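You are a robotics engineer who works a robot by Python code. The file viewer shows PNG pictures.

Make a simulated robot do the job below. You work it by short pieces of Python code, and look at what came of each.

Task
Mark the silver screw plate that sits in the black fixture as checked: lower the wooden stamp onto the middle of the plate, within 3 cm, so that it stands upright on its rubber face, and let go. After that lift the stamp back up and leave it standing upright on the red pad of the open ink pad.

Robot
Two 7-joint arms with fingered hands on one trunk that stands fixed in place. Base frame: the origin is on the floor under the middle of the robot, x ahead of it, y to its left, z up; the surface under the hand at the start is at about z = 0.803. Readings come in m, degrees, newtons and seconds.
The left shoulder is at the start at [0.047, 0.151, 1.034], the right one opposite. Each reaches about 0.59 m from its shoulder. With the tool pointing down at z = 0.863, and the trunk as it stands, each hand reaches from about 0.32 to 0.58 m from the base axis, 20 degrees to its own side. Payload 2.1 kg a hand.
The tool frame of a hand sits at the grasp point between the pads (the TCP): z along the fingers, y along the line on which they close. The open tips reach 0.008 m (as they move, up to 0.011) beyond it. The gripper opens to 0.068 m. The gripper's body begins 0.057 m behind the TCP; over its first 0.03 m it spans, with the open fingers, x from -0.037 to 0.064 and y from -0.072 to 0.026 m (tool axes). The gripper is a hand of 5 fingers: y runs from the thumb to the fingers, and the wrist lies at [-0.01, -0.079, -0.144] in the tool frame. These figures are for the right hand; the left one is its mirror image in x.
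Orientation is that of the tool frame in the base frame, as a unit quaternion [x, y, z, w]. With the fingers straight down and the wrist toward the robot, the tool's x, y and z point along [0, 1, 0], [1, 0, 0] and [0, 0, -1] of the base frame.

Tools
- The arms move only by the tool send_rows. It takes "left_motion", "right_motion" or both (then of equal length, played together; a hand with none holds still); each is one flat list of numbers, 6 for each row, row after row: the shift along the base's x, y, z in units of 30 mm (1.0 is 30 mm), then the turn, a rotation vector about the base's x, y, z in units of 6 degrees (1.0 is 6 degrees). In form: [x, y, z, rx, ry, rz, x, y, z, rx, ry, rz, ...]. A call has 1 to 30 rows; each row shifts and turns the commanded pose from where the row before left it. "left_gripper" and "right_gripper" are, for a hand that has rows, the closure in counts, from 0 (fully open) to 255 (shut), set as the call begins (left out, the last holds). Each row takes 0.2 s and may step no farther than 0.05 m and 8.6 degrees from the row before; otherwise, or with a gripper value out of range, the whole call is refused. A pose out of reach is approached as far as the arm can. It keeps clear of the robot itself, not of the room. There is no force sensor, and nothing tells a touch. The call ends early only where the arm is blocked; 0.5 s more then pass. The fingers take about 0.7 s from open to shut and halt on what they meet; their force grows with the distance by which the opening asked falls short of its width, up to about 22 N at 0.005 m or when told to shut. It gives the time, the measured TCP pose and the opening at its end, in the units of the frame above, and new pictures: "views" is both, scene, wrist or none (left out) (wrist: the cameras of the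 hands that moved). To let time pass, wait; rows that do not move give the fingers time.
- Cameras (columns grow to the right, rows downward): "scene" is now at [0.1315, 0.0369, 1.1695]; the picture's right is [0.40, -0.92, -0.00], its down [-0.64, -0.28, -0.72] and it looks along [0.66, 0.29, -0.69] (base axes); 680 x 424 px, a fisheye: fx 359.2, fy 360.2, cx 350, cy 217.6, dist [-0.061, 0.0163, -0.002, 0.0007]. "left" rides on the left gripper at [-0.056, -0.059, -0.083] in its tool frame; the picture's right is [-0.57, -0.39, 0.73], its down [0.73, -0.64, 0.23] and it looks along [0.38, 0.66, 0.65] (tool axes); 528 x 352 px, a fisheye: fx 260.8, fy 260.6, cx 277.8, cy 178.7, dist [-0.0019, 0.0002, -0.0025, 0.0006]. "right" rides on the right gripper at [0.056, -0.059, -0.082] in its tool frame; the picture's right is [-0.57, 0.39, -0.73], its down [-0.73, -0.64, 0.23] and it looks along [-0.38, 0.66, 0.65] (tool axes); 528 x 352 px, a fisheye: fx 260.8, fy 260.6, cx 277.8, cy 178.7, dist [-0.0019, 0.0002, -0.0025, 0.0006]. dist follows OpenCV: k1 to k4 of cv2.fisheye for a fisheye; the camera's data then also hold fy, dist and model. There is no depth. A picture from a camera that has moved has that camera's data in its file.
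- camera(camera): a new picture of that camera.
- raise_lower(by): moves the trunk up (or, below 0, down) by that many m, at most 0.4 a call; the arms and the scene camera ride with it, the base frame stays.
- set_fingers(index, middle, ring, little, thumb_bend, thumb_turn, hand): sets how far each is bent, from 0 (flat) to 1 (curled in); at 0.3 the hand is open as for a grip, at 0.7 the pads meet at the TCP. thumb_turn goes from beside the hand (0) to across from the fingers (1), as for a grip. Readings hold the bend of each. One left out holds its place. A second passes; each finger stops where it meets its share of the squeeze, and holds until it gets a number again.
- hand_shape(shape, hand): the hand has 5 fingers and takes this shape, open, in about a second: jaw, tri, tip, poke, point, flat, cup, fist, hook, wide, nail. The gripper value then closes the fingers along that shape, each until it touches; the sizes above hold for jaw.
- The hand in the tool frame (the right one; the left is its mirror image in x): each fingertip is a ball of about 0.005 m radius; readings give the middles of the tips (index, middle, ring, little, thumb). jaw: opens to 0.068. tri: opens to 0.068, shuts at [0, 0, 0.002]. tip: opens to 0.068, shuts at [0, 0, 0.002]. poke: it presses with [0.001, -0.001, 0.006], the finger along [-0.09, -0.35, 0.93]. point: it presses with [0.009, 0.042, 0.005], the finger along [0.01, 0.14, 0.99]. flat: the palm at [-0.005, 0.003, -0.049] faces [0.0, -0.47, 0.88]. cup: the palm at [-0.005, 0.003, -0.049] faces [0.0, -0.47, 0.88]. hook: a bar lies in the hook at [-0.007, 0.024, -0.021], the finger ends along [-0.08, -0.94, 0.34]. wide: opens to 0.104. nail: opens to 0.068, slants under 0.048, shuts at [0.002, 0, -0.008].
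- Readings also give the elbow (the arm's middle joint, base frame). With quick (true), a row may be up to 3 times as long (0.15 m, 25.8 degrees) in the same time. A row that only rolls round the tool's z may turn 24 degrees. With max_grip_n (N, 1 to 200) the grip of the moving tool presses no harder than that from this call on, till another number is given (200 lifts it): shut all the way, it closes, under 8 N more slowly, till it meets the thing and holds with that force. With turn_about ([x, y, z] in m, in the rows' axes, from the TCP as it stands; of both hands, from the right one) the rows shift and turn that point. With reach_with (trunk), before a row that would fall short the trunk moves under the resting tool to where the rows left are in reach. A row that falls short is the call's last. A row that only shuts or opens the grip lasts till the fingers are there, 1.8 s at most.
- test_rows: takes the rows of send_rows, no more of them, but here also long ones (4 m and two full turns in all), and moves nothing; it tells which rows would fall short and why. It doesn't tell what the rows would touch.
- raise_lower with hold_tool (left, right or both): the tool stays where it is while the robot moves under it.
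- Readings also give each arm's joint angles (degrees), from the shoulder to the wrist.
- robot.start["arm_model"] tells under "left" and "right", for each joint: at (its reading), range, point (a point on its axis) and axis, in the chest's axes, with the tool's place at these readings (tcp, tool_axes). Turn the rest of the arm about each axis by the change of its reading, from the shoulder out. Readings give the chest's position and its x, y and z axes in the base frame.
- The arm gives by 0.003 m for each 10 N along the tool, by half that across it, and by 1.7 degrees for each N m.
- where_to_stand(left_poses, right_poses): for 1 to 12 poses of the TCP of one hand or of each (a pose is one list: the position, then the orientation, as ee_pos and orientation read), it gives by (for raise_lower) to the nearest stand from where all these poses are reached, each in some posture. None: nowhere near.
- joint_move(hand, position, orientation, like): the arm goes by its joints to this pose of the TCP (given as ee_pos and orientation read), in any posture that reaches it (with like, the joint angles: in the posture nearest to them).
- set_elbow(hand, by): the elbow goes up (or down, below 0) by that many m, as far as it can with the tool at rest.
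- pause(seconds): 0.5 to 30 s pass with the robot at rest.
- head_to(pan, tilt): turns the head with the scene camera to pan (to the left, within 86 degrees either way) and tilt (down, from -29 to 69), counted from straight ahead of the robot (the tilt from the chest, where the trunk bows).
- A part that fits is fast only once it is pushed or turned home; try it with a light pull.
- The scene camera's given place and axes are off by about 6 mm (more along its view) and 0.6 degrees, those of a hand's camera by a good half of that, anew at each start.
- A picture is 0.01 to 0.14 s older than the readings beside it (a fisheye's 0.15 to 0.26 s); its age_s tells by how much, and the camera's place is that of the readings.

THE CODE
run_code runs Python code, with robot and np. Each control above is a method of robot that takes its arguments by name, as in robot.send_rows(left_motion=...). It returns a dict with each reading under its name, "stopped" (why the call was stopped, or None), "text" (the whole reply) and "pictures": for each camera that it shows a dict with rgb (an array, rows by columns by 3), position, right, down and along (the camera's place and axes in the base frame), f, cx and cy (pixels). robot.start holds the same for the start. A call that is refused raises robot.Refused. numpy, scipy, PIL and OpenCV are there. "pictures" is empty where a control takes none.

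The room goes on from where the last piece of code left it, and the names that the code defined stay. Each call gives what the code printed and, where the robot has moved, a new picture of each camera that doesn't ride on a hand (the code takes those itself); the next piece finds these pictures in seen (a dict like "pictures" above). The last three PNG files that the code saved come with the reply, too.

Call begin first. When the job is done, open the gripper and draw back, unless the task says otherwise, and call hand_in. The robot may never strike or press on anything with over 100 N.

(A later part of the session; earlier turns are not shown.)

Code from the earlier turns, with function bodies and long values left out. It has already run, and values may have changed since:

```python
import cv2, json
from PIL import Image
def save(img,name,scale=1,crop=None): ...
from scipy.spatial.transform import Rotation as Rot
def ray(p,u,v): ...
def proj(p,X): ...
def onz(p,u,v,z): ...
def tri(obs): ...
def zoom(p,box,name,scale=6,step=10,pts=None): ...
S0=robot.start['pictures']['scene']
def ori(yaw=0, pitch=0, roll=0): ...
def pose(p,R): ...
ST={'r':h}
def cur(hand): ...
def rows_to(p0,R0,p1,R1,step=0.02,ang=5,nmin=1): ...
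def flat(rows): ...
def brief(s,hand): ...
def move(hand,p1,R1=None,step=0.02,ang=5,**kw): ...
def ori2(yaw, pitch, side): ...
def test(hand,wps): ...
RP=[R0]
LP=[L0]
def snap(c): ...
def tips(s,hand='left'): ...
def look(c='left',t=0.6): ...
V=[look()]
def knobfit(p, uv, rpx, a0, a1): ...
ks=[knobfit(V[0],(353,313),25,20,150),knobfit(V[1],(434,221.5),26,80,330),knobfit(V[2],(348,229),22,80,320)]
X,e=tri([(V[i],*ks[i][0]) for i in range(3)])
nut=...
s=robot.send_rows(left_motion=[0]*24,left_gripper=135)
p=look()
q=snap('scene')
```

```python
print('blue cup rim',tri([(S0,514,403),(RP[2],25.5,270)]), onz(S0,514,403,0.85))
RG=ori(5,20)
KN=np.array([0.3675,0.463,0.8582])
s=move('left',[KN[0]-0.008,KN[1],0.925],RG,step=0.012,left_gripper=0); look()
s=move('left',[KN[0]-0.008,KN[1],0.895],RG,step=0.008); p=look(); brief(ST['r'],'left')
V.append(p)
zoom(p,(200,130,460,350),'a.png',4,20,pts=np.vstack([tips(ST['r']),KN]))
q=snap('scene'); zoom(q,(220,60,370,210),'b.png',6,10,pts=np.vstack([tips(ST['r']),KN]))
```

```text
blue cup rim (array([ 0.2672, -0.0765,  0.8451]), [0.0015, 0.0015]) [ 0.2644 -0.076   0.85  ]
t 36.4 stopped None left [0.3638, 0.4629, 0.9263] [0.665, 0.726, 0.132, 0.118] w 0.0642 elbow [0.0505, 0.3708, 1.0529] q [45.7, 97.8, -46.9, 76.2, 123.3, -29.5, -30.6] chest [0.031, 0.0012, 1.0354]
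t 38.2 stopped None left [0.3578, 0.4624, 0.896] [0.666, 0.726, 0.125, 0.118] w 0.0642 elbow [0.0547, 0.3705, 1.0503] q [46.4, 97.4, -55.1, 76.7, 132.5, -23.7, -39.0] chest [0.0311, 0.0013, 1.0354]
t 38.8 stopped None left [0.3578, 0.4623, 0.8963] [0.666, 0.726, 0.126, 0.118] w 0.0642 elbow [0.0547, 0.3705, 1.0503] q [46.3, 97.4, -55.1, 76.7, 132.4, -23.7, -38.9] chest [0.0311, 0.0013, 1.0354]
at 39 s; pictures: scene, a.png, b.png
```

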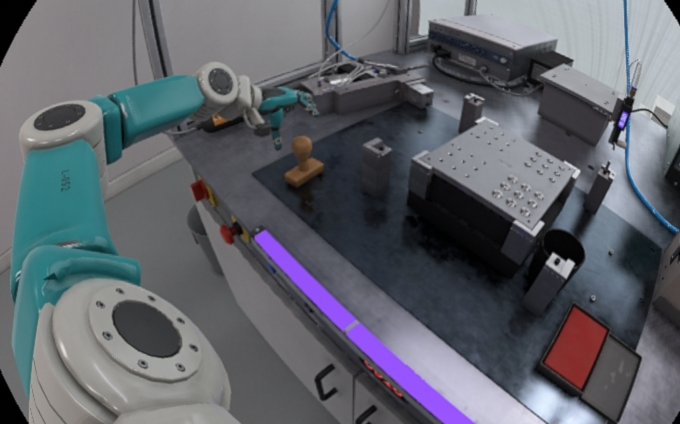

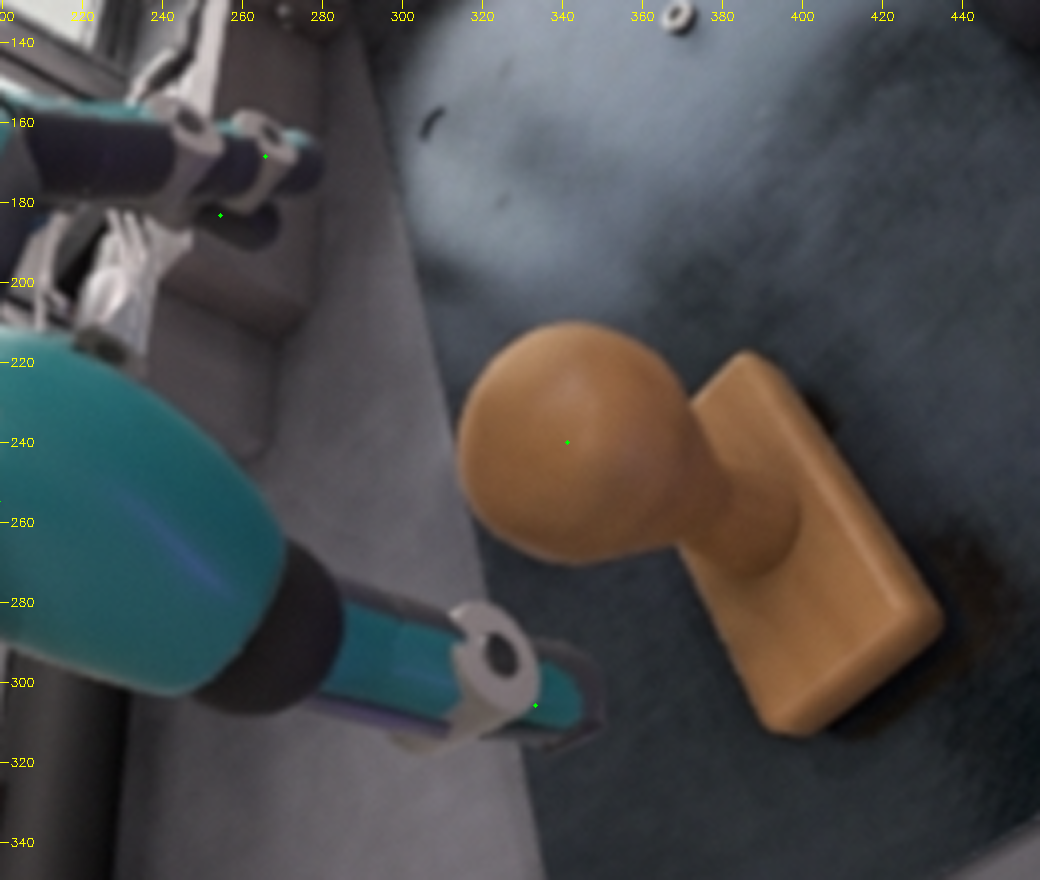

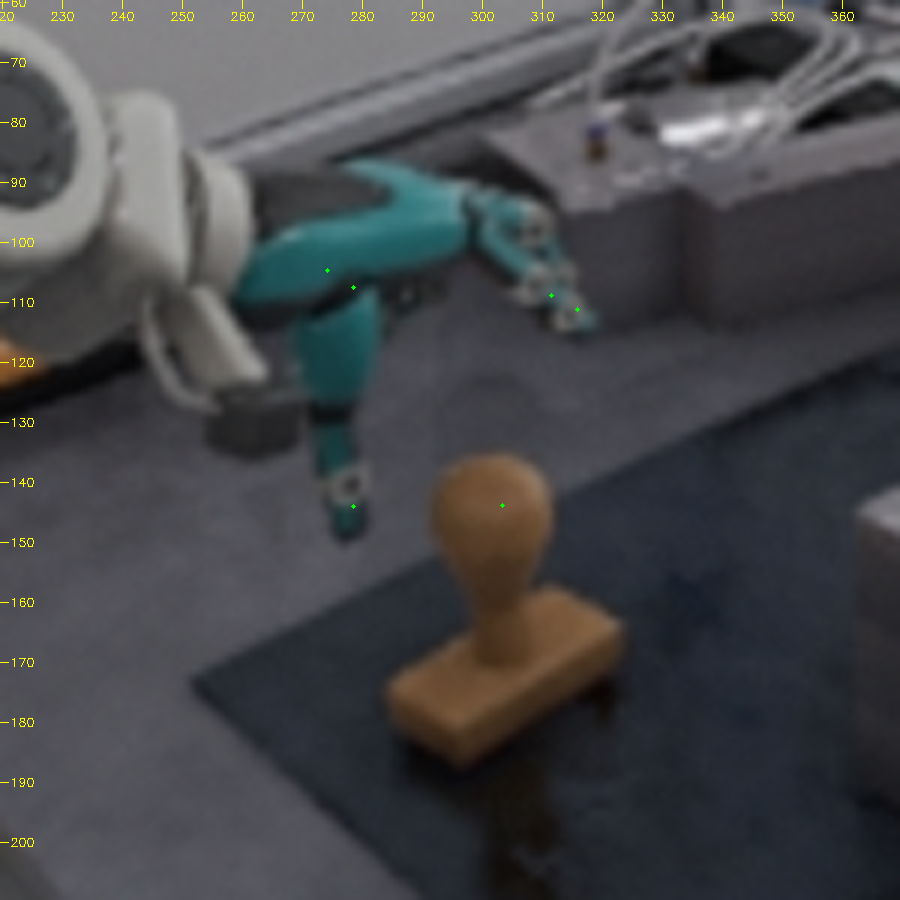

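```python
def fine(P,R,tol=0.001,n=3,step=0.006):
    for i in range(n):
        move('left',P,R,step=step); p=look()
        e=cur('left')[0]-P
        if np.linalg.norm(e)<tol: break
    print('err',e,(cur('left')[1]*R.inv()).as_rotvec(degrees=True))
    return p
G=KN-RG.apply([0.0005,0,0.0005])
p=fine(G,RG,tol=0.0012)
V.append(p)
uv,ang=knobfit(p,proj(p,KN)[0],36,170,300)
print(uv,proj(p,KN),0.0162/np.sin(ang),np.linalg.norm(KN-p['position']))
zoom(p,(200,130,460,350),'a.png',4,20,pts=np.vstack([tips(ST['r']),KN]))
q=snap('scene'); zoom(q,(220,60,370,210),'b.png',6,10,pts=np.vstack([tips(ST['r']),KN]))
```

```text
t 40.6 stopped None left [0.3681, 0.4627, 0.8568] [0.666, 0.725, 0.129, 0.118] w 0.0642 elbow [0.0684, 0.3731, 1.03] q [45.6, 91.2, -58.9, 71.6, 140.0, -19.5, -49.4] chest [0.0312, 0.0012, 1.0354]
t 41.7 stopped None left [0.3661, 0.4626, 0.8596] [0.666, 0.725, 0.13, 0.118] w 0.0642 elbow [0.0652, 0.3712, 1.027] q [45.6, 91.9, -58.9, 72.5, 139.7, -19.4, -48.7] chest [0.0311, 0.0012, 1.0354]
t 43.0 stopped None left [0.3672, 0.463, 0.858] [0.665, 0.727, 0.129, 0.114] w 0.0642 elbow [0.066, 0.3699, 1.0291] q [45.6, 91.4, -58.5, 72.3, 136.9, -19.6, -46.2] chest [0.0311, 0.0012, 1.0354]
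err [-0.0001  0.0005 -0.0007] [0.2395 0.126  0.1446]
[289.9132 227.6028] [[290.5794 229.4253]] 0.12273838643911907 0.11660990523964938
at 44 s; pictures: scene, a.png, b.png
```

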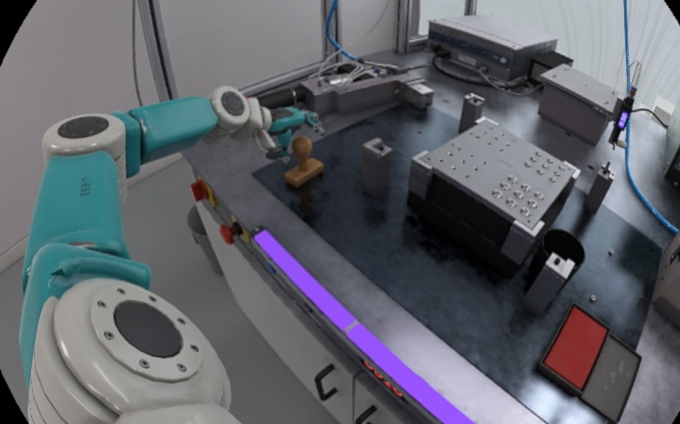

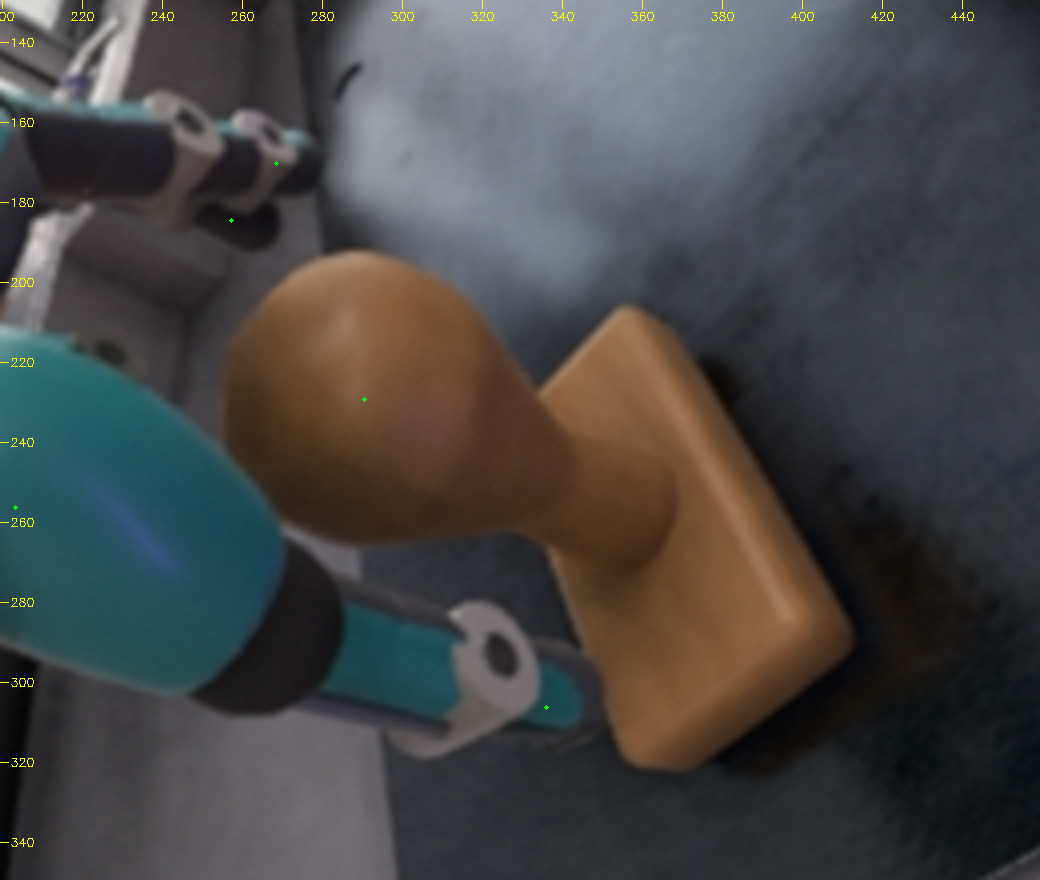

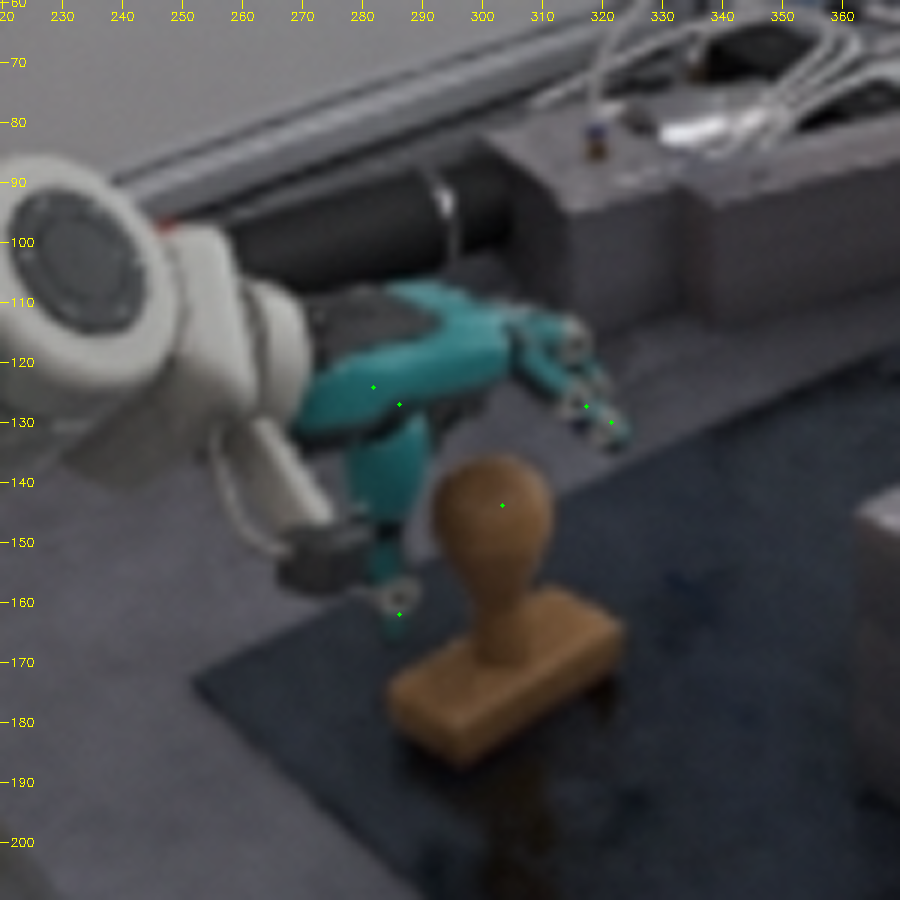

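```python
PRE=p
s=robot.send_rows(left_motion=[0]*18,left_gripper=100); ST['r']=s; print(s['left_fingertips'],s['left_gripper_width'])
p1=look()
s=robot.send_rows(left_motion=[0]*36,left_gripper=255,max_grip_n=7); ST['r']=s; print(s['left_fingertips'],s['left_gripper_width'],s['left_bend'])
p2=look(); brief(ST['r'],'left')
Image.fromarray(np.hstack([zoom(x,(220,150,430,340),None,4,20) for x in (p1,p2)])).save('a.png')
q=snap('scene'); zoom(q,(220,60,370,210),'b.png',6,10)
```

```text
[[-0.0055, 0.0252, 0.003], [0.0059, 0.025, 0.0021], [0.017, -0.0046, -0.0364], [0.0236, -0.0058, -0.0409], [-0.0002, -0.0252, 0.002]] 0.0416
[[-0.0062, 0.0141, 0.0032], [0.0057, 0.0118, 0.0014], [0.0159, -0.0045, -0.0419], [0.0237, -0.0039, -0.046], [-0.0001, -0.0165, 0.0017]] 0.019 [0.59, 0.62, 1.0, 1.0, 0.57, 1.0]
t 48.6 stopped None left [0.3673, 0.463, 0.8579] [0.665, 0.727, 0.129, 0.114] w 0.0197 elbow [0.066, 0.3699, 1.0291] q [45.6, 91.4, -58.5, 72.2, 136.9, -19.6, -46.3] chest [0.0311, 0.0013, 1.0354]
at 49 s; pictures: scene, a.png, b.png
```

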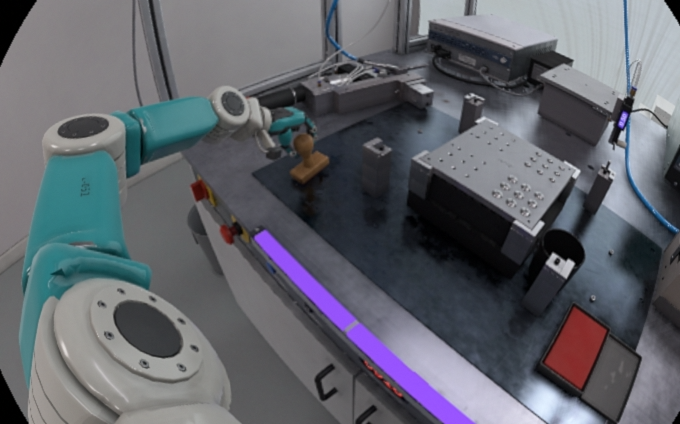

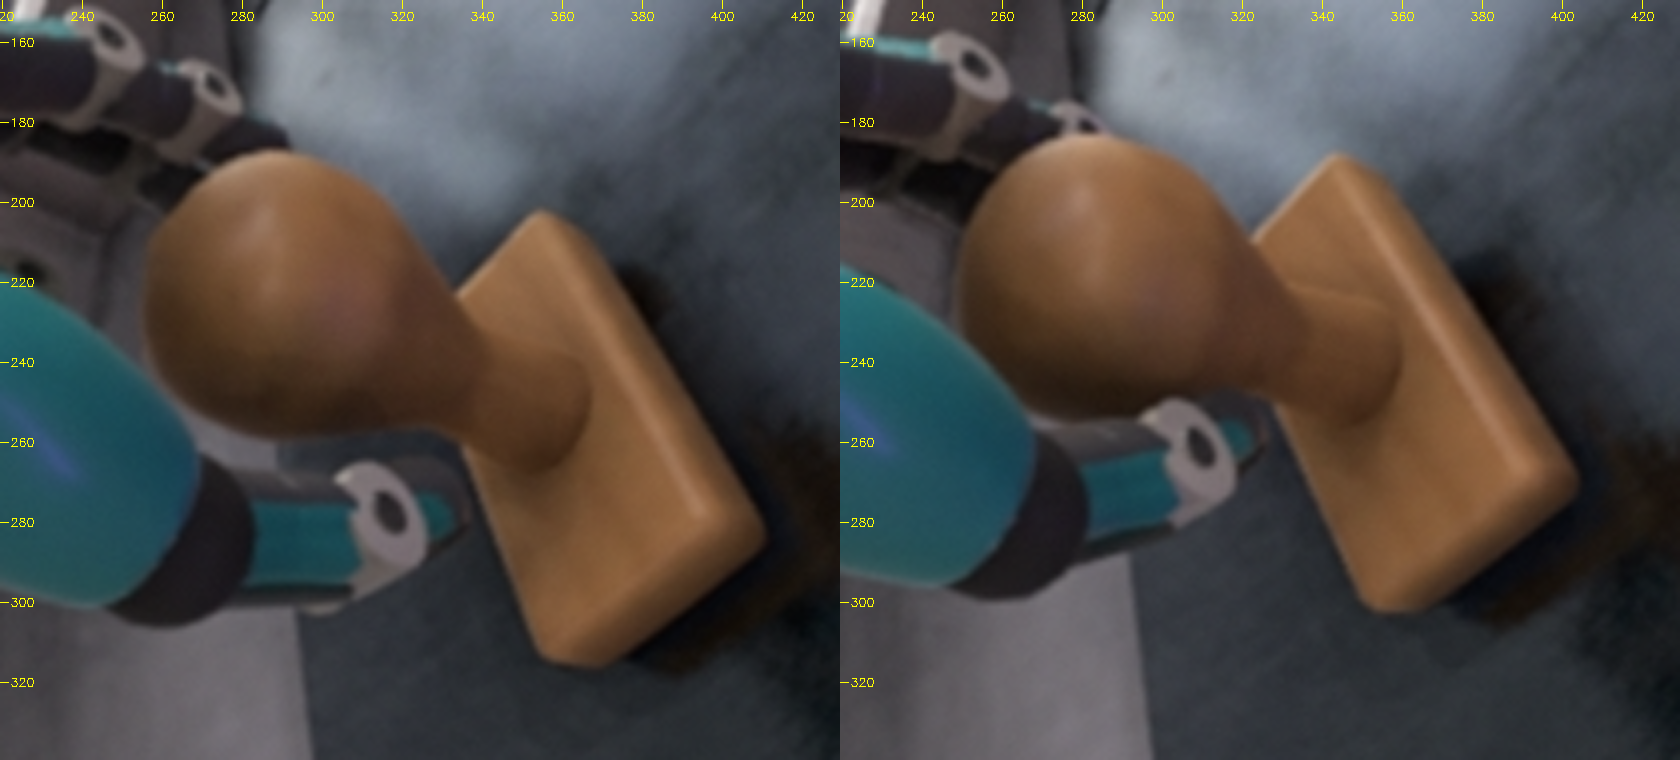

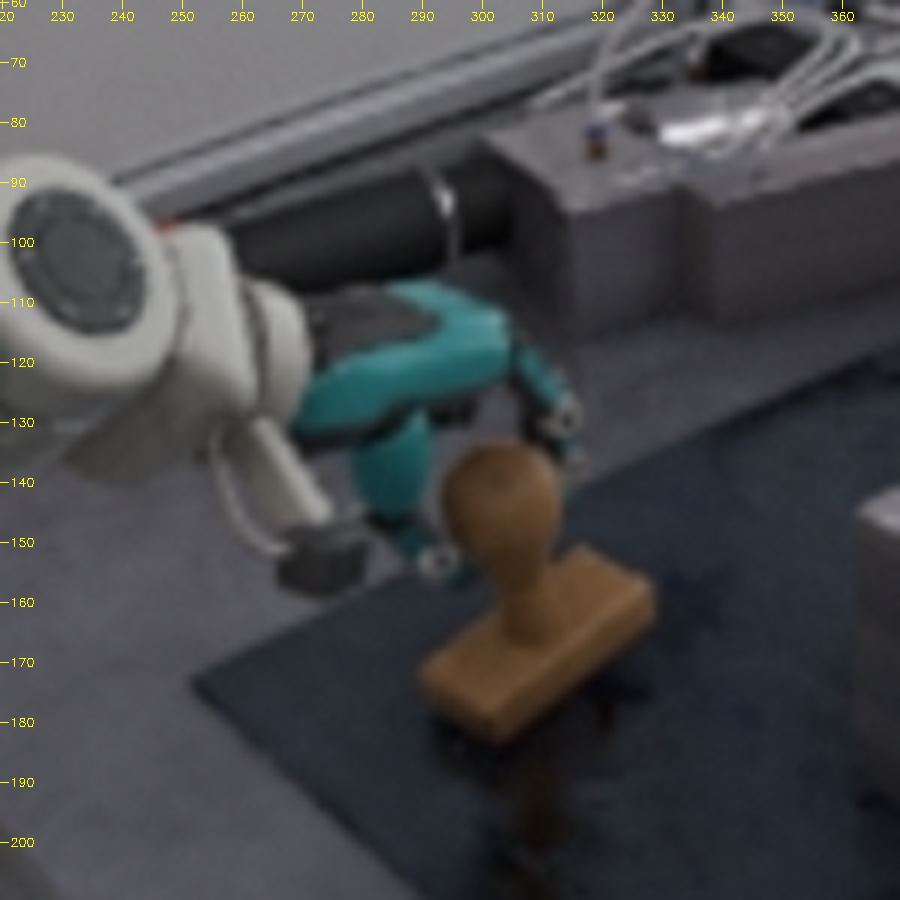

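```python
from scipy.optimize import least_squares
from scipy import ndimage as ndi
def rays(p,uv):
    uv=np.asarray(uv,float);x=(uv[:,0]-p['cx'])/p['f']; y=(uv[:,1]-p['cy'])/p['fy']
    td=np.hypot(x,y);k=p['dist'];t=td.copy()
    for i in range(10):
        t-=(t*(1+k[0]*t**2+k[1]*t**4+k[2]*t**6+k[3]*t**8)-td)/(1+3*k[0]*t**2+5*k[1]*t**4+7*k[2]*t**6+9*k[3]*t**8)
    s=np.sin(t)/np.maximum(td,1e-9)
    d=(x*s)[:,None]*p['right']+(y*s)[:,None]*p['down']+np.cos(t)[:,None]*p['along']
    return d/np.linalg.norm(d,axis=1)[:,None]
def contour(p,near,thr=0.2,n=120):
    img=cv2.GaussianBlur(p['rgb'].astype(np.float32),(0,0),0.7)
    R_,G_,B_=img[...,0],img[...,1],img[...,2]
    f=(R_-B_)/(R_+B_+25)
    m=(f>thr*0.75)&(G_>0.5*R_)&(R_>45)&(R_>G_)
    m=ndi.binary_opening(m,iterations=1)
    lab,nl=ndi.label(m); u,v=proj(p,near)[0]
    ys,xs=np.nonzero(m); i=np.argmin((xs-u)**2+(ys-v)**2); m=ndi.binary_fill_holes(lab==lab[ys[i],xs[i]])
    c=max(cv2.findContours(m.astype(np.uint8),cv2.RETR_EXTERNAL,cv2.CHAIN_APPROX_NONE)[0],key=len)[:,0].astype(float)
    cs=ndi.gaussian_filter1d(c,2,axis=0,mode='wrap'); tg=np.roll(cs,-1,0)-np.roll(cs,1,0); nr=np.stack([-tg[:,1],tg[:,0]],1); nr/=np.linalg.norm(nr,axis=1)[:,None]+1e-9
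    if ndi.map_coordinates(m.astype(float),(cs+2*nr).T[::-1],order=1).mean()>.5: nr=-nr
    g=R_-B_; out=[]; ts=np.arange(-3,3.01,.1)
    for j in range(0,len(c),max(1,len(c)//n)):
        q=cs[j]+ts[:,None]*nr[j]
        if q.min()<1 or q[:,0].max()>m.shape[1]-2 or q[:,1].max()>m.shape[0]-2: continue
        w=ndi.map_coordinates(g,q.T[::-1],order=1); w=ndi.gaussian_filter1d(w,4)
        out.append(q[np.argmin(np.gradient(w))])
    return np.array(out)
# model frame: origin at ball centre, z up
ZS=np.array([0.004,0,-0.006,-0.012,-0.018,-0.024,-0.030,-0.036,-0.042,-0.046])
def sil(p,uv,c,R,M):
    d=R.inv().apply(rays(p,uv)); o=R.inv().apply(p['position']-c)
    zz=np.linspace(ZS[0],ZS[-1],51); rr=np.interp(-zz,-ZS,M[5:])
    C=np.zeros((51,3));C[:,2]=zz; w=C-o
    t=d@w.T; dist=np.sqrt(np.maximum((w**2).sum(1)[None]-t**2,1e-12))-rr
    h=dist.min(1)
    hx,hy,zt,zb,rb=M[:5]; bc=np.array([0,0,(zt+zb)/2]); hs=np.array([hx,hy,(zt-zb)/2])-rb
    t0=d@(bc-o); lo=t0-0.04; hi=t0+0.04
    def sd(t):
        q=np.abs(o+t[:,None]*d-bc)-hs
        return np.linalg.norm(np.maximum(q,0),axis=1)+np.minimum(q.max(1),0)-rb
    for i in range(32):
        a=lo+(hi-lo)*.382;b=lo+(hi-lo)*.618;k=sd(a)<sd(b); hi=np.where(k,b,hi); lo=np.where(k,lo,a)
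    return np.minimum(h,sd((lo+hi)/2))
M0=np.array([.031,.0145,-.044,-.056,.002, .011,.016,.0135,.011,.0085,.007,.007,.0075,.008,.008])
CV=[contour(v,KN-[0,0,.03]) for v in V]
def resid(x):
    M=x[4:19]; out=[]
    for i,(v,c) in enumerate(zip(V,CV)):
        out.append(sil(v,c,x[:3]+x[19+3*i:22+3*i],Rot.from_euler('z',x[3]),M)/0.0003)
    return np.concatenate(out+[(M-M0)/0.002,x[19:]/0.0003])
x0=np.r_[KN,0.1,M0,np.zeros(3*len(V))]
o=least_squares(resid,x0,loss='cauchy',x_scale=np.r_[[.001]*3,.02,[.001]*(15+3*len(V))],max_nfev=40)
print(o.x[:3],np.degrees(o.x[3]),o.x[4:19],o.x[19:].reshape(-1,3),np.median(np.abs(o.fun)))
M=o.x[4:19]; KN2=o.x[:3]; YAW0=o.x[3]
def drawfit(p,c,R,box,scale=4,uv=None):
    x0,y0,x1,y1=box; img=zoom(p,box,None,scale,20)
    uu,vv=np.meshgrid(np.arange(x0,x1,.5),np.arange(y0,y1,.5))
    s=sil(p,np.c_[uu.ravel(),vv.ravel()],c,R,M).reshape(uu.shape)
    s=cv2.resize(s.astype(np.float32),(img.shape[1],img.shape[0])); s=np.roll(s,(scale//4,scale//4),(0,1))
    cv2.drawContours(img,cv2.findContours((s<0).astype(np.uint8),cv2.RETR_EXTERNAL,cv2.CHAIN_APPROX_NONE)[0],-1,(0,255,0),1)
    return img
def fitpose(ps,c0,R0,offs=None):
    cs=[contour(p,c0+R0.apply([0,0,-.02])) for p in ps]
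    if offs is None: offs=[np.zeros(3)]*len(ps)
    def f(x): return np.concatenate([sil(p,c,c0+x[:3]+of,Rot.from_rotvec(x[3:])*R0,M)/(0.0003 if p['f']<300 else 0.001) for p,c,of in zip(ps,cs,offs)])
    o=least_squares(f,np.zeros(6),loss='soft_l1',x_scale=[.001]*3+[.02]*3)
    o=least_squares(f,o.x,loss='cauchy',x_scale=[.001]*3+[.02]*3)
    return c0+o.x[:3],Rot.from_rotvec(o.x[3:])*R0,np.median(np.abs(o.fun))
ims=[]
for p in (PRE,p1,p2):
    c,R,e=fitpose([p],KN2,Rot.from_euler('z',YAW0)); print(c,R.as_euler('xyz',degrees=True),e,'tool',p['tR'].inv().apply(c-p['tp']))
    ims.append(drawfit(p,c,R,(240,170,420,330),3))
Image.fromarray(np.hstack(ims)).save('a.png')
```

```text
[0.3655 0.4624 0.8594] 5.9697631484231914 [ 0.0313  0.015  -0.0427 -0.0576  0.0037  0.011   0.0159  0.0136  0.0115
  0.0094  0.0073  0.0076  0.0075  0.008   0.008 ] [[ 0.0002 -0.0001  0.0001]
 [ 0.001   0.0002  0.0018]
 [-0.      0.0002  0.0007]
 [-0.0002 -0.0011 -0.0002]
 [-0.0001 -0.0006 -0.0001]] 0.4144993979517698
[0.3656 0.4616 0.8594] [0.3096 0.3693 6.3019] 0.3205099591720394 tool [-0.0012 -0.0012 -0.0019]
[0.369  0.4615 0.8596] [0.1403 0.592  6.4581] 0.2802710845660675 tool [-0.0017  0.002  -0.001 ]
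[0.3692 0.4607 0.863 ] [ 0.0709 -8.3002  4.3432] 0.5556338395800205 tool [-0.0024  0.0033 -0.0043]
at 49 s; pictures: a.png
```

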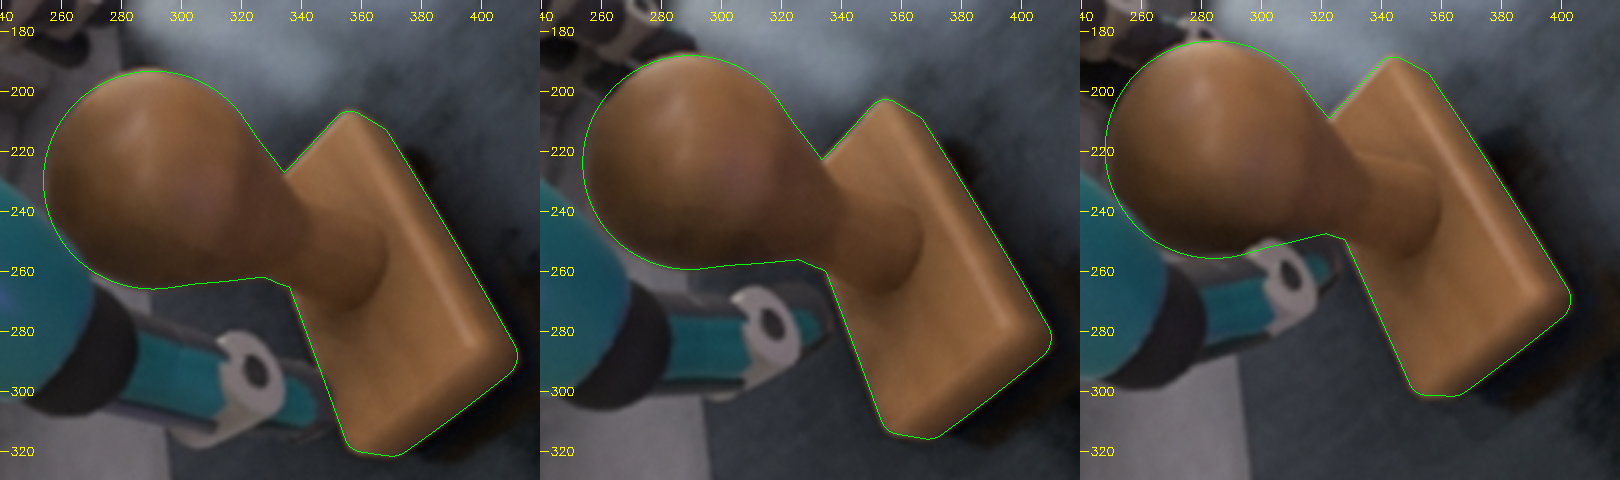

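```python
TIPS_HELD=np.array(ST['r']['left_fingertips']); HELD=p2
for g in (160,140,110,0):
    s=robot.send_rows(left_motion=[0]*18,left_gripper=g); ST['r']=s; print(g,s['left_gripper_width'])
p=look()
c,R,e=fitpose([p],KN2,Rot.from_euler('z',YAW0)); print(c,R.as_euler('xyz',degrees=True),e)
W=[p]; KN3=c
Image.fromarray(drawfit(p,c,R,(220,150,420,330),4)).save('a.png')
for a in [(30,10,-25),(30,5,-30),(40,5,-30),(40,0,-35),(40,0,-42)]:
    R=ori2(*a)
    Wp=[[.365,.46,.93],[.365,.46,.86],[.365,.46,.99],[.538,.209,.99],[.538,.209,.935],[.538,.209,.99],[.405,-.02,.99],[.405,-.02,.865]]
    print(a,test('left',[(w,R) for w in Wp]).split('\n')[0])
```

```text
160 0.0244
140 0.0302
110 0.0374
0 0.0636
[0.3692 0.4584 0.8594] [0.0903 0.4743 0.3806] 0.34049750910333454
(30, 10, -25) every row is in reach
(30, 5, -30) every row is in reach
(40, 5, -30) every row is in reach
(40, 0, -35) every row is in reach
(40, 0, -42) every row is in reach
at 58 s; pictures: scene, a.png
```

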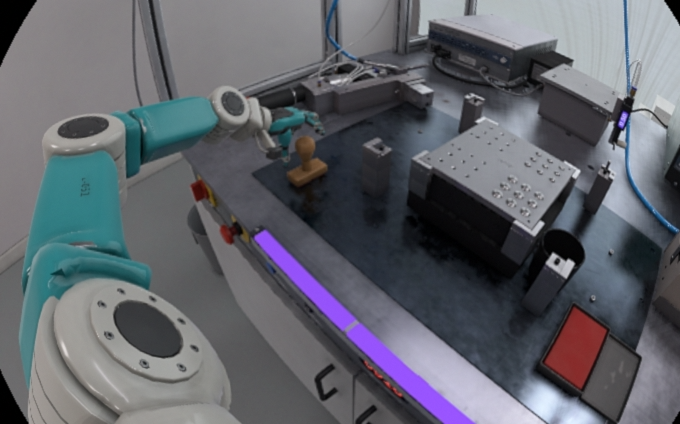

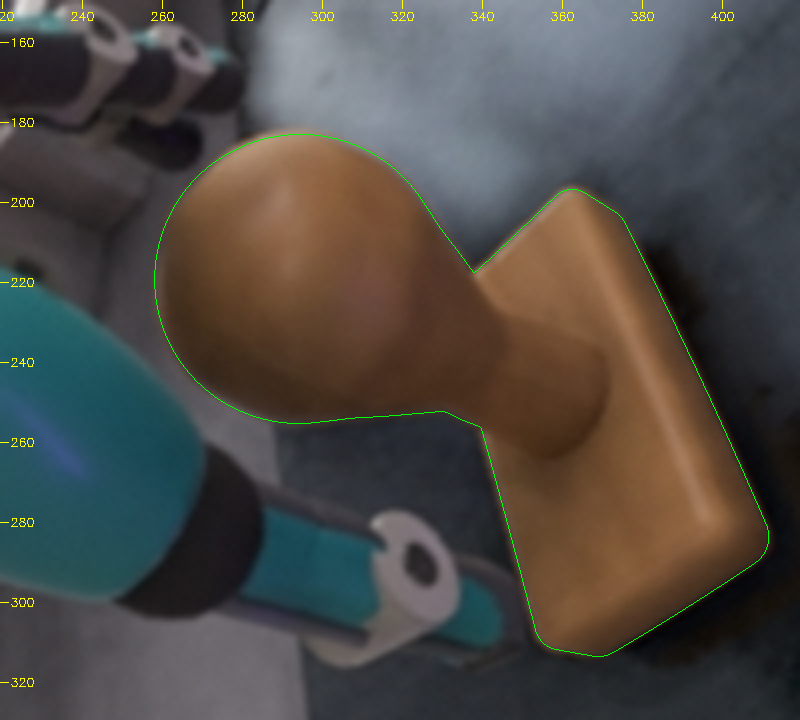

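```python
s=move('left',[.355,.458,.915],RG,step=0.01); W.append(look())
for a in [(-15,10,0),(20,0,10),(55,5,-5),(55,10,-35),(25,5,-40),(35,3,-32)]:
    R=ori2(*a); P=KN3+[0,0,0.05]-R.apply([0,0,0.01])
    t=test('left',[(P,R)]).split('\n')[0]; print(a,t)
    if 'every' not in t: continue
    s=move('left',P,R,step=0.01,ang=4); W.append(look())
ims=[]
for p in W:
    c,R,e=fitpose([p],KN3,Rot.identity()); p['c']=c; print(c,R.as_euler('xyz',degrees=True),e)
    ims.append(cv2.resize(drawfit(p,c,R,(250,130,500,352),2),(450,400)))
while len(ims)<8: ims.append(ims[0]*0)
Image.fromarray(np.vstack([np.hstack(ims[:4]),np.hstack(ims[4:8])])).save('a.png')
```

```text
t 59.7 stopped None left [0.3552, 0.4569, 0.9157] [0.665, 0.727, 0.129, 0.115] w 0.0636 elbow [0.0433, 0.3692, 1.0574] q [46.4, 100.5, -52.4, 80.5, 126.2, -25.0, -31.1] chest [0.031, 0.0012, 1.0354]
(-15, 10, 0) every row is in reach
t 62.3 stopped None left [0.3668, 0.4599, 0.9184] [0.789, 0.608, 0.05, 0.073] w 0.0636 elbow [0.1221, 0.3585, 1.0175] q [69.1, 74.8, -38.1, 43.5, 104.4, -72.2, -53.8] chest [0.0315, 0.0013, 1.0354]
(20, 0, 10) every row is in reach
t 65.4 stopped None left [0.371, 0.4544, 0.9187] [0.572, 0.816, 0.048, -0.073] w 0.0636 elbow [0.1071, 0.363, 1.0223] q [67.5, 79.6, -45.2, 75.1, 64.5, -69.2, 10.0] chest [0.0315, 0.0011, 1.0354]
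(55, 5, -5) every row is in reach
t 68.5 stopped None left [0.3678, 0.4603, 0.9192] [0.301, 0.951, 0.032, 0.055] w 0.0636 elbow [0.0927, 0.3667, 1.0233] q [62.1, 82.8, -44.6, 83.5, 52.5, -71.3, 57.7] chest [0.0315, 0.0011, 1.0354]
(55, 10, -35) every row is in reach
t 71.2 stopped None left [0.3612, 0.4589, 0.9173] [0.311, 0.898, -0.011, 0.31] w 0.0636 elbow [0.0384, 0.3662, 1.0595] q [51.7, 101.8, -58.9, 89.7, 72.1, -21.8, 73.2] chest [0.0309, 0.0012, 1.0354]
(25, 5, -40) every row is in reach
t 73.8 stopped None left [0.3701, 0.4645, 0.9167] [0.515, 0.784, -0.153, 0.311] w 0.0636 elbow [0.117, 0.36, 1.0169] q [71.8, 76.9, -55.5, 34.4, 130.1, -64.1, -19.1] chest [0.0314, 0.0013, 1.0354]
(35, 3, -32) every row is in reach
t 75.6 stopped None left [0.3628, 0.4627, 0.9181] [0.451, 0.848, -0.103, 0.259] w 0.0636 elbow [0.073, 0.3666, 1.0348] q [66.0, 90.5, -60.1, 64.0, 118.2, -44.9, 6.9] chest [0.031, 0.0012, 1.0354]
[0.3692 0.4584 0.8594] [0.0903 0.4743 0.3806] 0.3404974806741976
[0.3688 0.4592 0.8602] [0.307  0.2796 0.4092] 0.3124611332162505
[0.3697 0.4584 0.8582] [ 0.355   0.3782 -0.0571] 0.3101507262493918
[0.3662 0.4607 0.8593] [-0.4476  0.2557 -0.0668] 0.37068483425129556
[0.365  0.4587 0.8589] [-0.5662  0.239   0.0666] 0.23937551482083297
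[0.3689 0.4583 0.8576] [-0.3902  1.0717 -0.0245] 0.3508751452792799
[0.3703 0.4573 0.8553] [ 6.4316 -1.981   2.358 ] 0.35155904155640083
[0.368  0.4576 0.8569] [-0.2266  1.1876  0.0337] 0.43574098156947777
at 76 s; pictures: scene, a.png
```

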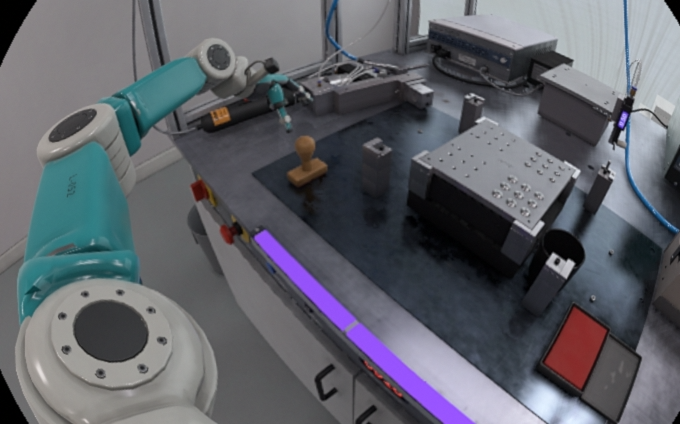

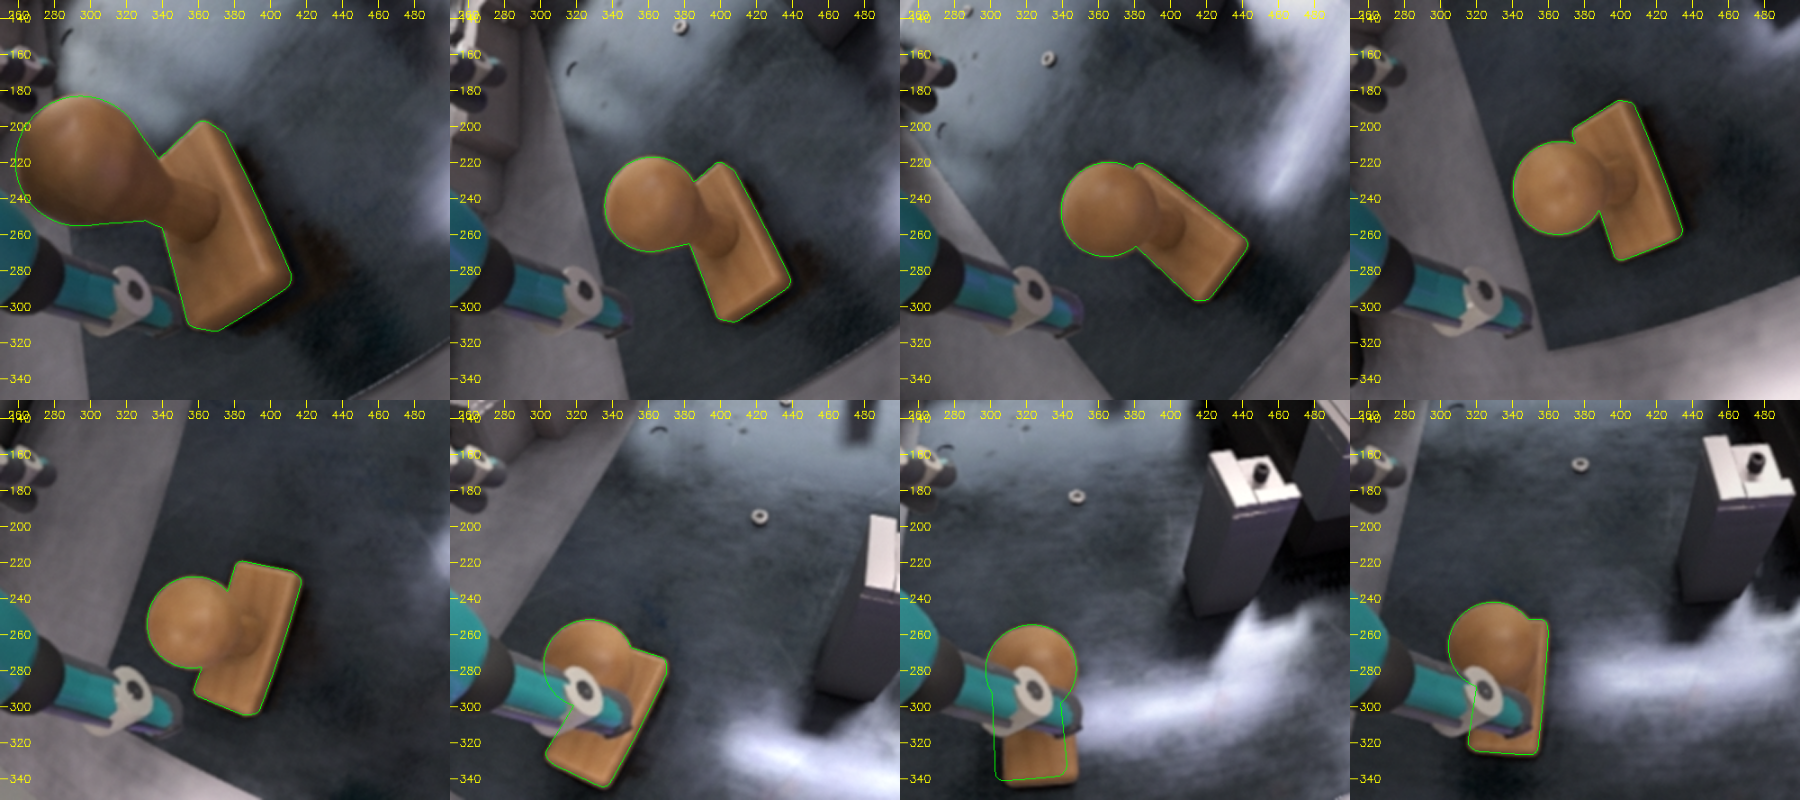

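```python
use=[0,1,2,3,4,5,7]
A=np.vstack([np.hstack([np.eye(3),-W[i]['tR'].as_matrix()]) for i in use]); b=np.concatenate([W[i]['c'] for i in use])
x=np.linalg.lstsq(A,b,rcond=None)[0]; print(x,(A@x-b).reshape(-1,3), 'sd',np.sqrt(np.diag(np.linalg.inv(A.T@A)))*(A@x-b).std())
def corr(p,t,rv):
    q=dict(p); R=p['tR']; D=R*Rot.from_rotvec(rv)*R.inv()
    q['position']=p['position']+R.apply(t)
    for k in ('right','down','along'): q[k]=D.apply(p[k])
    return q
CW={i:contour(W[i],KN3-[0,0,.03]) for i in use}
def f(x):
    out=[sil(corr(W[i],x[4:7],x[7:10]),CW[i],x[:3]+x[10+3*j:13+3*j],Rot.from_euler('z',x[3]),M)/0.0003 for j,i in enumerate(use)]
    return np.concatenate(out+[x[10:]/0.0007*0.9])
def f2(x):
    r=f(x); n=3*len(use); r[:-n]=np.sign(r[:-n])*np.sqrt(np.log1p(r[:-n]**2))*0.4; return r
o=least_squares(f2,np.r_[x[:3],0,x[3:],0,0,0,np.zeros(3*len(use))],x_scale=np.r_[[.001]*3,.02,[.001]*3,[.005]*3,[.001]*(3*len(use))],max_nfev=30)
print(o.x[:4],'t',o.x[4:7],'rv deg',np.degrees(o.x[7:10]),o.x[10:].reshape(-1,3))
for t,rv in ((x[3:],np.zeros(3)),(o.x[4:7],o.x[7:10])):
    c,R,e=fitpose([corr(HELD,t,rv)],KN2,Rot.identity()); ct=HELD['tR'].inv().apply(c-HELD['tp']); print(ct,np.linalg.norm(TIPS_HELD[[0,1,4]]-ct,axis=1))
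```

```text
[ 0.3662  0.4557  0.8634 -0.0034 -0.0019 -0.005 ] [[ 0.0001  0.001  -0.    ]
 [ 0.0005  0.0002 -0.0008]
 [-0.     -0.0003  0.0006]
 [ 0.0003 -0.0005 -0.0002]
 [ 0.0002  0.0005 -0.0005]
 [-0.001  -0.0004  0.0003]
 [-0.0001 -0.0005  0.0006]] sd [0.0005 0.0004 0.0007 0.0004 0.0005 0.0007]
[0.3666 0.4559 0.8636 0.0008] t [-0.0023 -0.0021 -0.0045] rv deg [-0.3591 -0.2621  0.1039] [[-0.0001 -0.0006 -0.0004]
 [ 0.0001  0.0001  0.0003]
 [ 0.0003  0.0001 -0.0006]
 [-0.0002  0.0002  0.0003]
 [-0.0002 -0.0003  0.0002]
 [ 0.0005  0.0003  0.0002]
 [-0.0003  0.0003  0.    ]]
[-0.0057  0.0014 -0.0092] [0.0177 0.0193 0.0209]
[-0.0051  0.0018 -0.0089] [0.0173 0.0186 0.0209]
at 76 s; pictures: none, as the robot has not moved
```

```python
TC=np.array([-0.0027,-0.002,-0.0047]); RC=np.radians([-0.3,-0.22,0.1])
def lookc(t=0.6): return corr(look('left',t),TC,RC)
KN=np.array([0.3664,0.4558,0.8635])
RG=ori2(35,3,-32)
G=KN-RG.apply([0.0003,0,0.002])
move('left',G+[0,0,0.03],RG,step=0.008); look()
fine(G,RG,tol=0.001)
p=lookc(); PRE=p
c,R,e=fitpose([p],KN,Rot.identity()); print(c,R.as_euler('xyz',degrees=True),e,'tool',p['tR'].inv().apply(c-p['tp']))
Image.fromarray(drawfit(p,c,R,(200,140,420,350),4)).save('a.png')
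q=snap('scene'); zoom(q,(220,60,370,210),'b.png',6,10)
```

```text
t 77.9 stopped None left [0.3686, 0.456, 0.897] [0.452, 0.85, -0.102, 0.251] w 0.0636 elbow [0.0764, 0.3684, 1.0312] q [63.2, 89.6, -62.2, 65.5, 119.2, -40.1, 6.9] chest [0.0312, 0.0013, 1.0354]
t 80.0 stopped None left [0.3639, 0.4574, 0.8634] [0.451, 0.849, -0.104, 0.255] w 0.0636 elbow [0.0753, 0.368, 1.0231] q [57.5, 88.6, -65.5, 63.9, 130.3, -33.6, -2.1] chest [0.0312, 0.0013, 1.0354]
t 81.1 stopped None left [0.3668, 0.457, 0.8659] [0.45, 0.848, -0.107, 0.259] w 0.0636 elbow [0.0744, 0.3676, 1.024] q [57.8, 88.3, -65.2, 63.5, 130.2, -34.1, -1.9] chest [0.0312, 0.0013, 1.0354]
t 82.4 stopped None left [0.3663, 0.457, 0.8658] [0.446, 0.852, -0.105, 0.254] w 0.0636 elbow [0.0766, 0.3674, 1.0248] q [58.0, 88.6, -65.3, 64.4, 128.3, -33.8, 0.1] chest [0.0312, 0.0013, 1.0354]
err [-0.001   0.0013  0.0003] [0.0112 0.3385 0.5261]
[0.3672 0.4566 0.8648] [ 0.6894  0.38   -0.098 ] 0.3235259544510927 tool [-0.0014  0.0012  0.002 ]
at 84 s; pictures: scene, a.png, b.png
```

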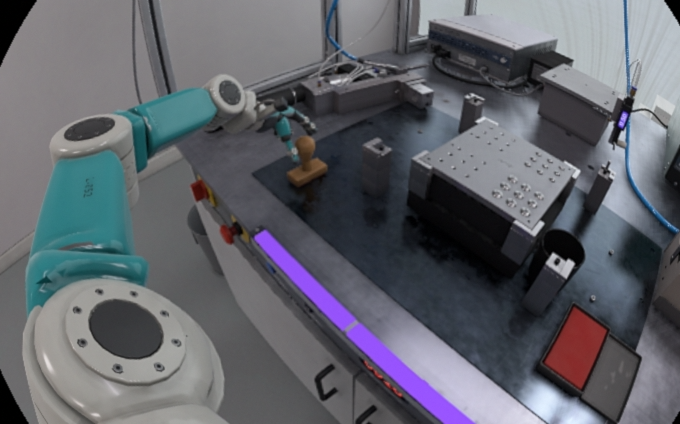

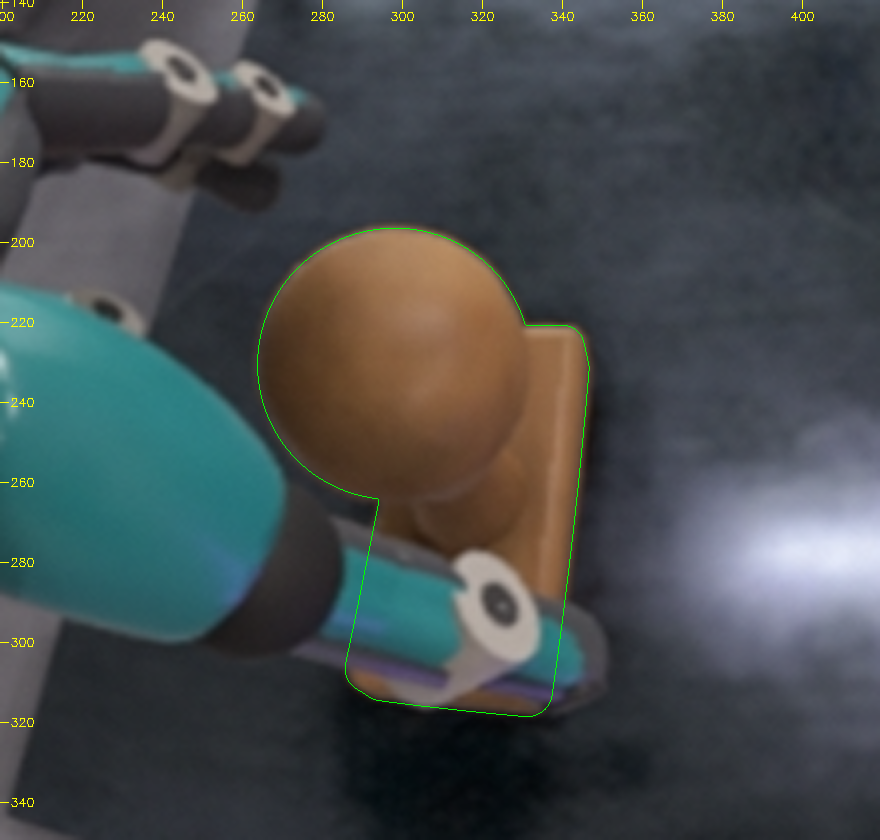

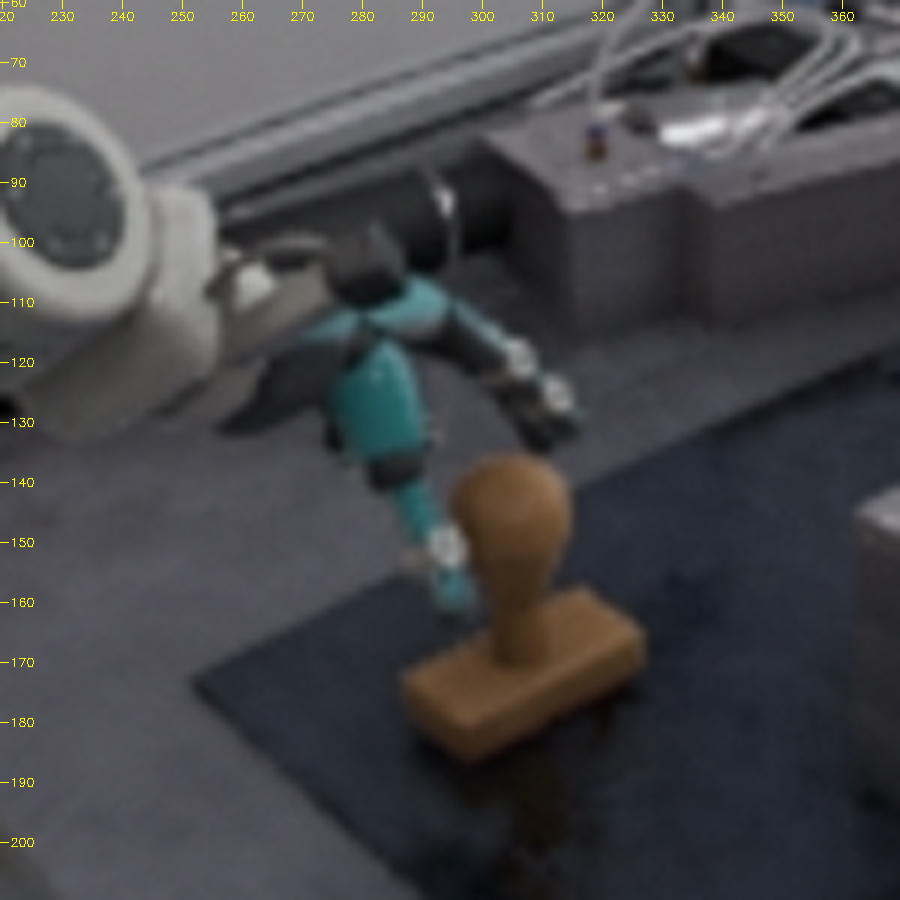

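```python
def stamp_pose(p,c0=None,R0=None,show=None):
    if c0 is None: c0=p['tp']+p['tR'].apply([0,0,.002])
    if R0 is None: R0=Rot.identity()
    c,R,e=fitpose([p],c0,R0)
    print('ball',c,'rpy',R.as_euler('xyz',degrees=True),'e %.2f'%e,'tool',p['tR'].inv().apply(c-p['tp']))
    return c,R
P,R=cur('left'); move('left',P+R.apply([-0.0013,0.0005,-0.0003]),R); p=lookc(); stamp_pose(p)
ims=[]
for g in (60,95,120):
    s=robot.send_rows(left_motion=[0]*18,left_gripper=g); ST['r']=s; print(g,s['left_gripper_width'])
    p=lookc(); c,R=stamp_pose(p)
ims.append(drawfit(p,c,R,(220,150,390,340),4))
s=robot.send_rows(left_motion=[0]*36,left_gripper=255,max_grip_n=7); ST['r']=s
p=lookc(); c,R=stamp_pose(p); s=ST['r']; print(s['left_fingertips'],s['left_gripper_width'])
ims.append(drawfit(p,c,R,(220,150,390,340),4))
Image.fromarray(np.hstack(ims)).save('a.png')
q=snap('scene'); zoom(q,(220,60,370,210),'b.png',6,10)
```

```text
t 84.0 stopped None left [0.3654, 0.4567, 0.8664] [0.446, 0.852, -0.105, 0.254] w 0.0636 elbow [0.0766, 0.3674, 1.0248] q [58.1, 88.6, -65.3, 64.6, 127.8, -33.7, 0.6] chest [0.0312, 0.0013, 1.0354]
ball [0.3663 0.4563 0.8645] rpy [0.6481 0.415  0.0008] e 0.28 tool [0.0004 0.0004 0.002 ]
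60 0.0529
ball [0.3662 0.4562 0.8647] rpy [ 0.7631  0.3455 -0.0788] e 0.34 tool [0.0003 0.0003 0.0019]
95 0.0436
ball [0.3668 0.4567 0.8636] rpy [ 0.2856 -0.0568  0.1814] e 0.56 tool [0.0009 0.001  0.0028]
120 0.0362
ball [0.3671 0.4569 0.8634] rpy [0.1529 0.1419 0.1877] e 0.41 tool [0.001  0.0013 0.003 ]
ball [0.367  0.4574 0.8632] rpy [0.7029 0.3708 0.2394] e 0.49 tool [0.0015 0.0015 0.0029]
[[-0.0068, 0.0167, 0.0026], [0.0057, 0.0177, 0.002], [0.0155, -0.004, -0.0422], [0.0239, -0.004, -0.0463], [0.0001, -0.0192, 0.0019]] 0.0249
at 92 s; pictures: scene, a.png, b.png
```

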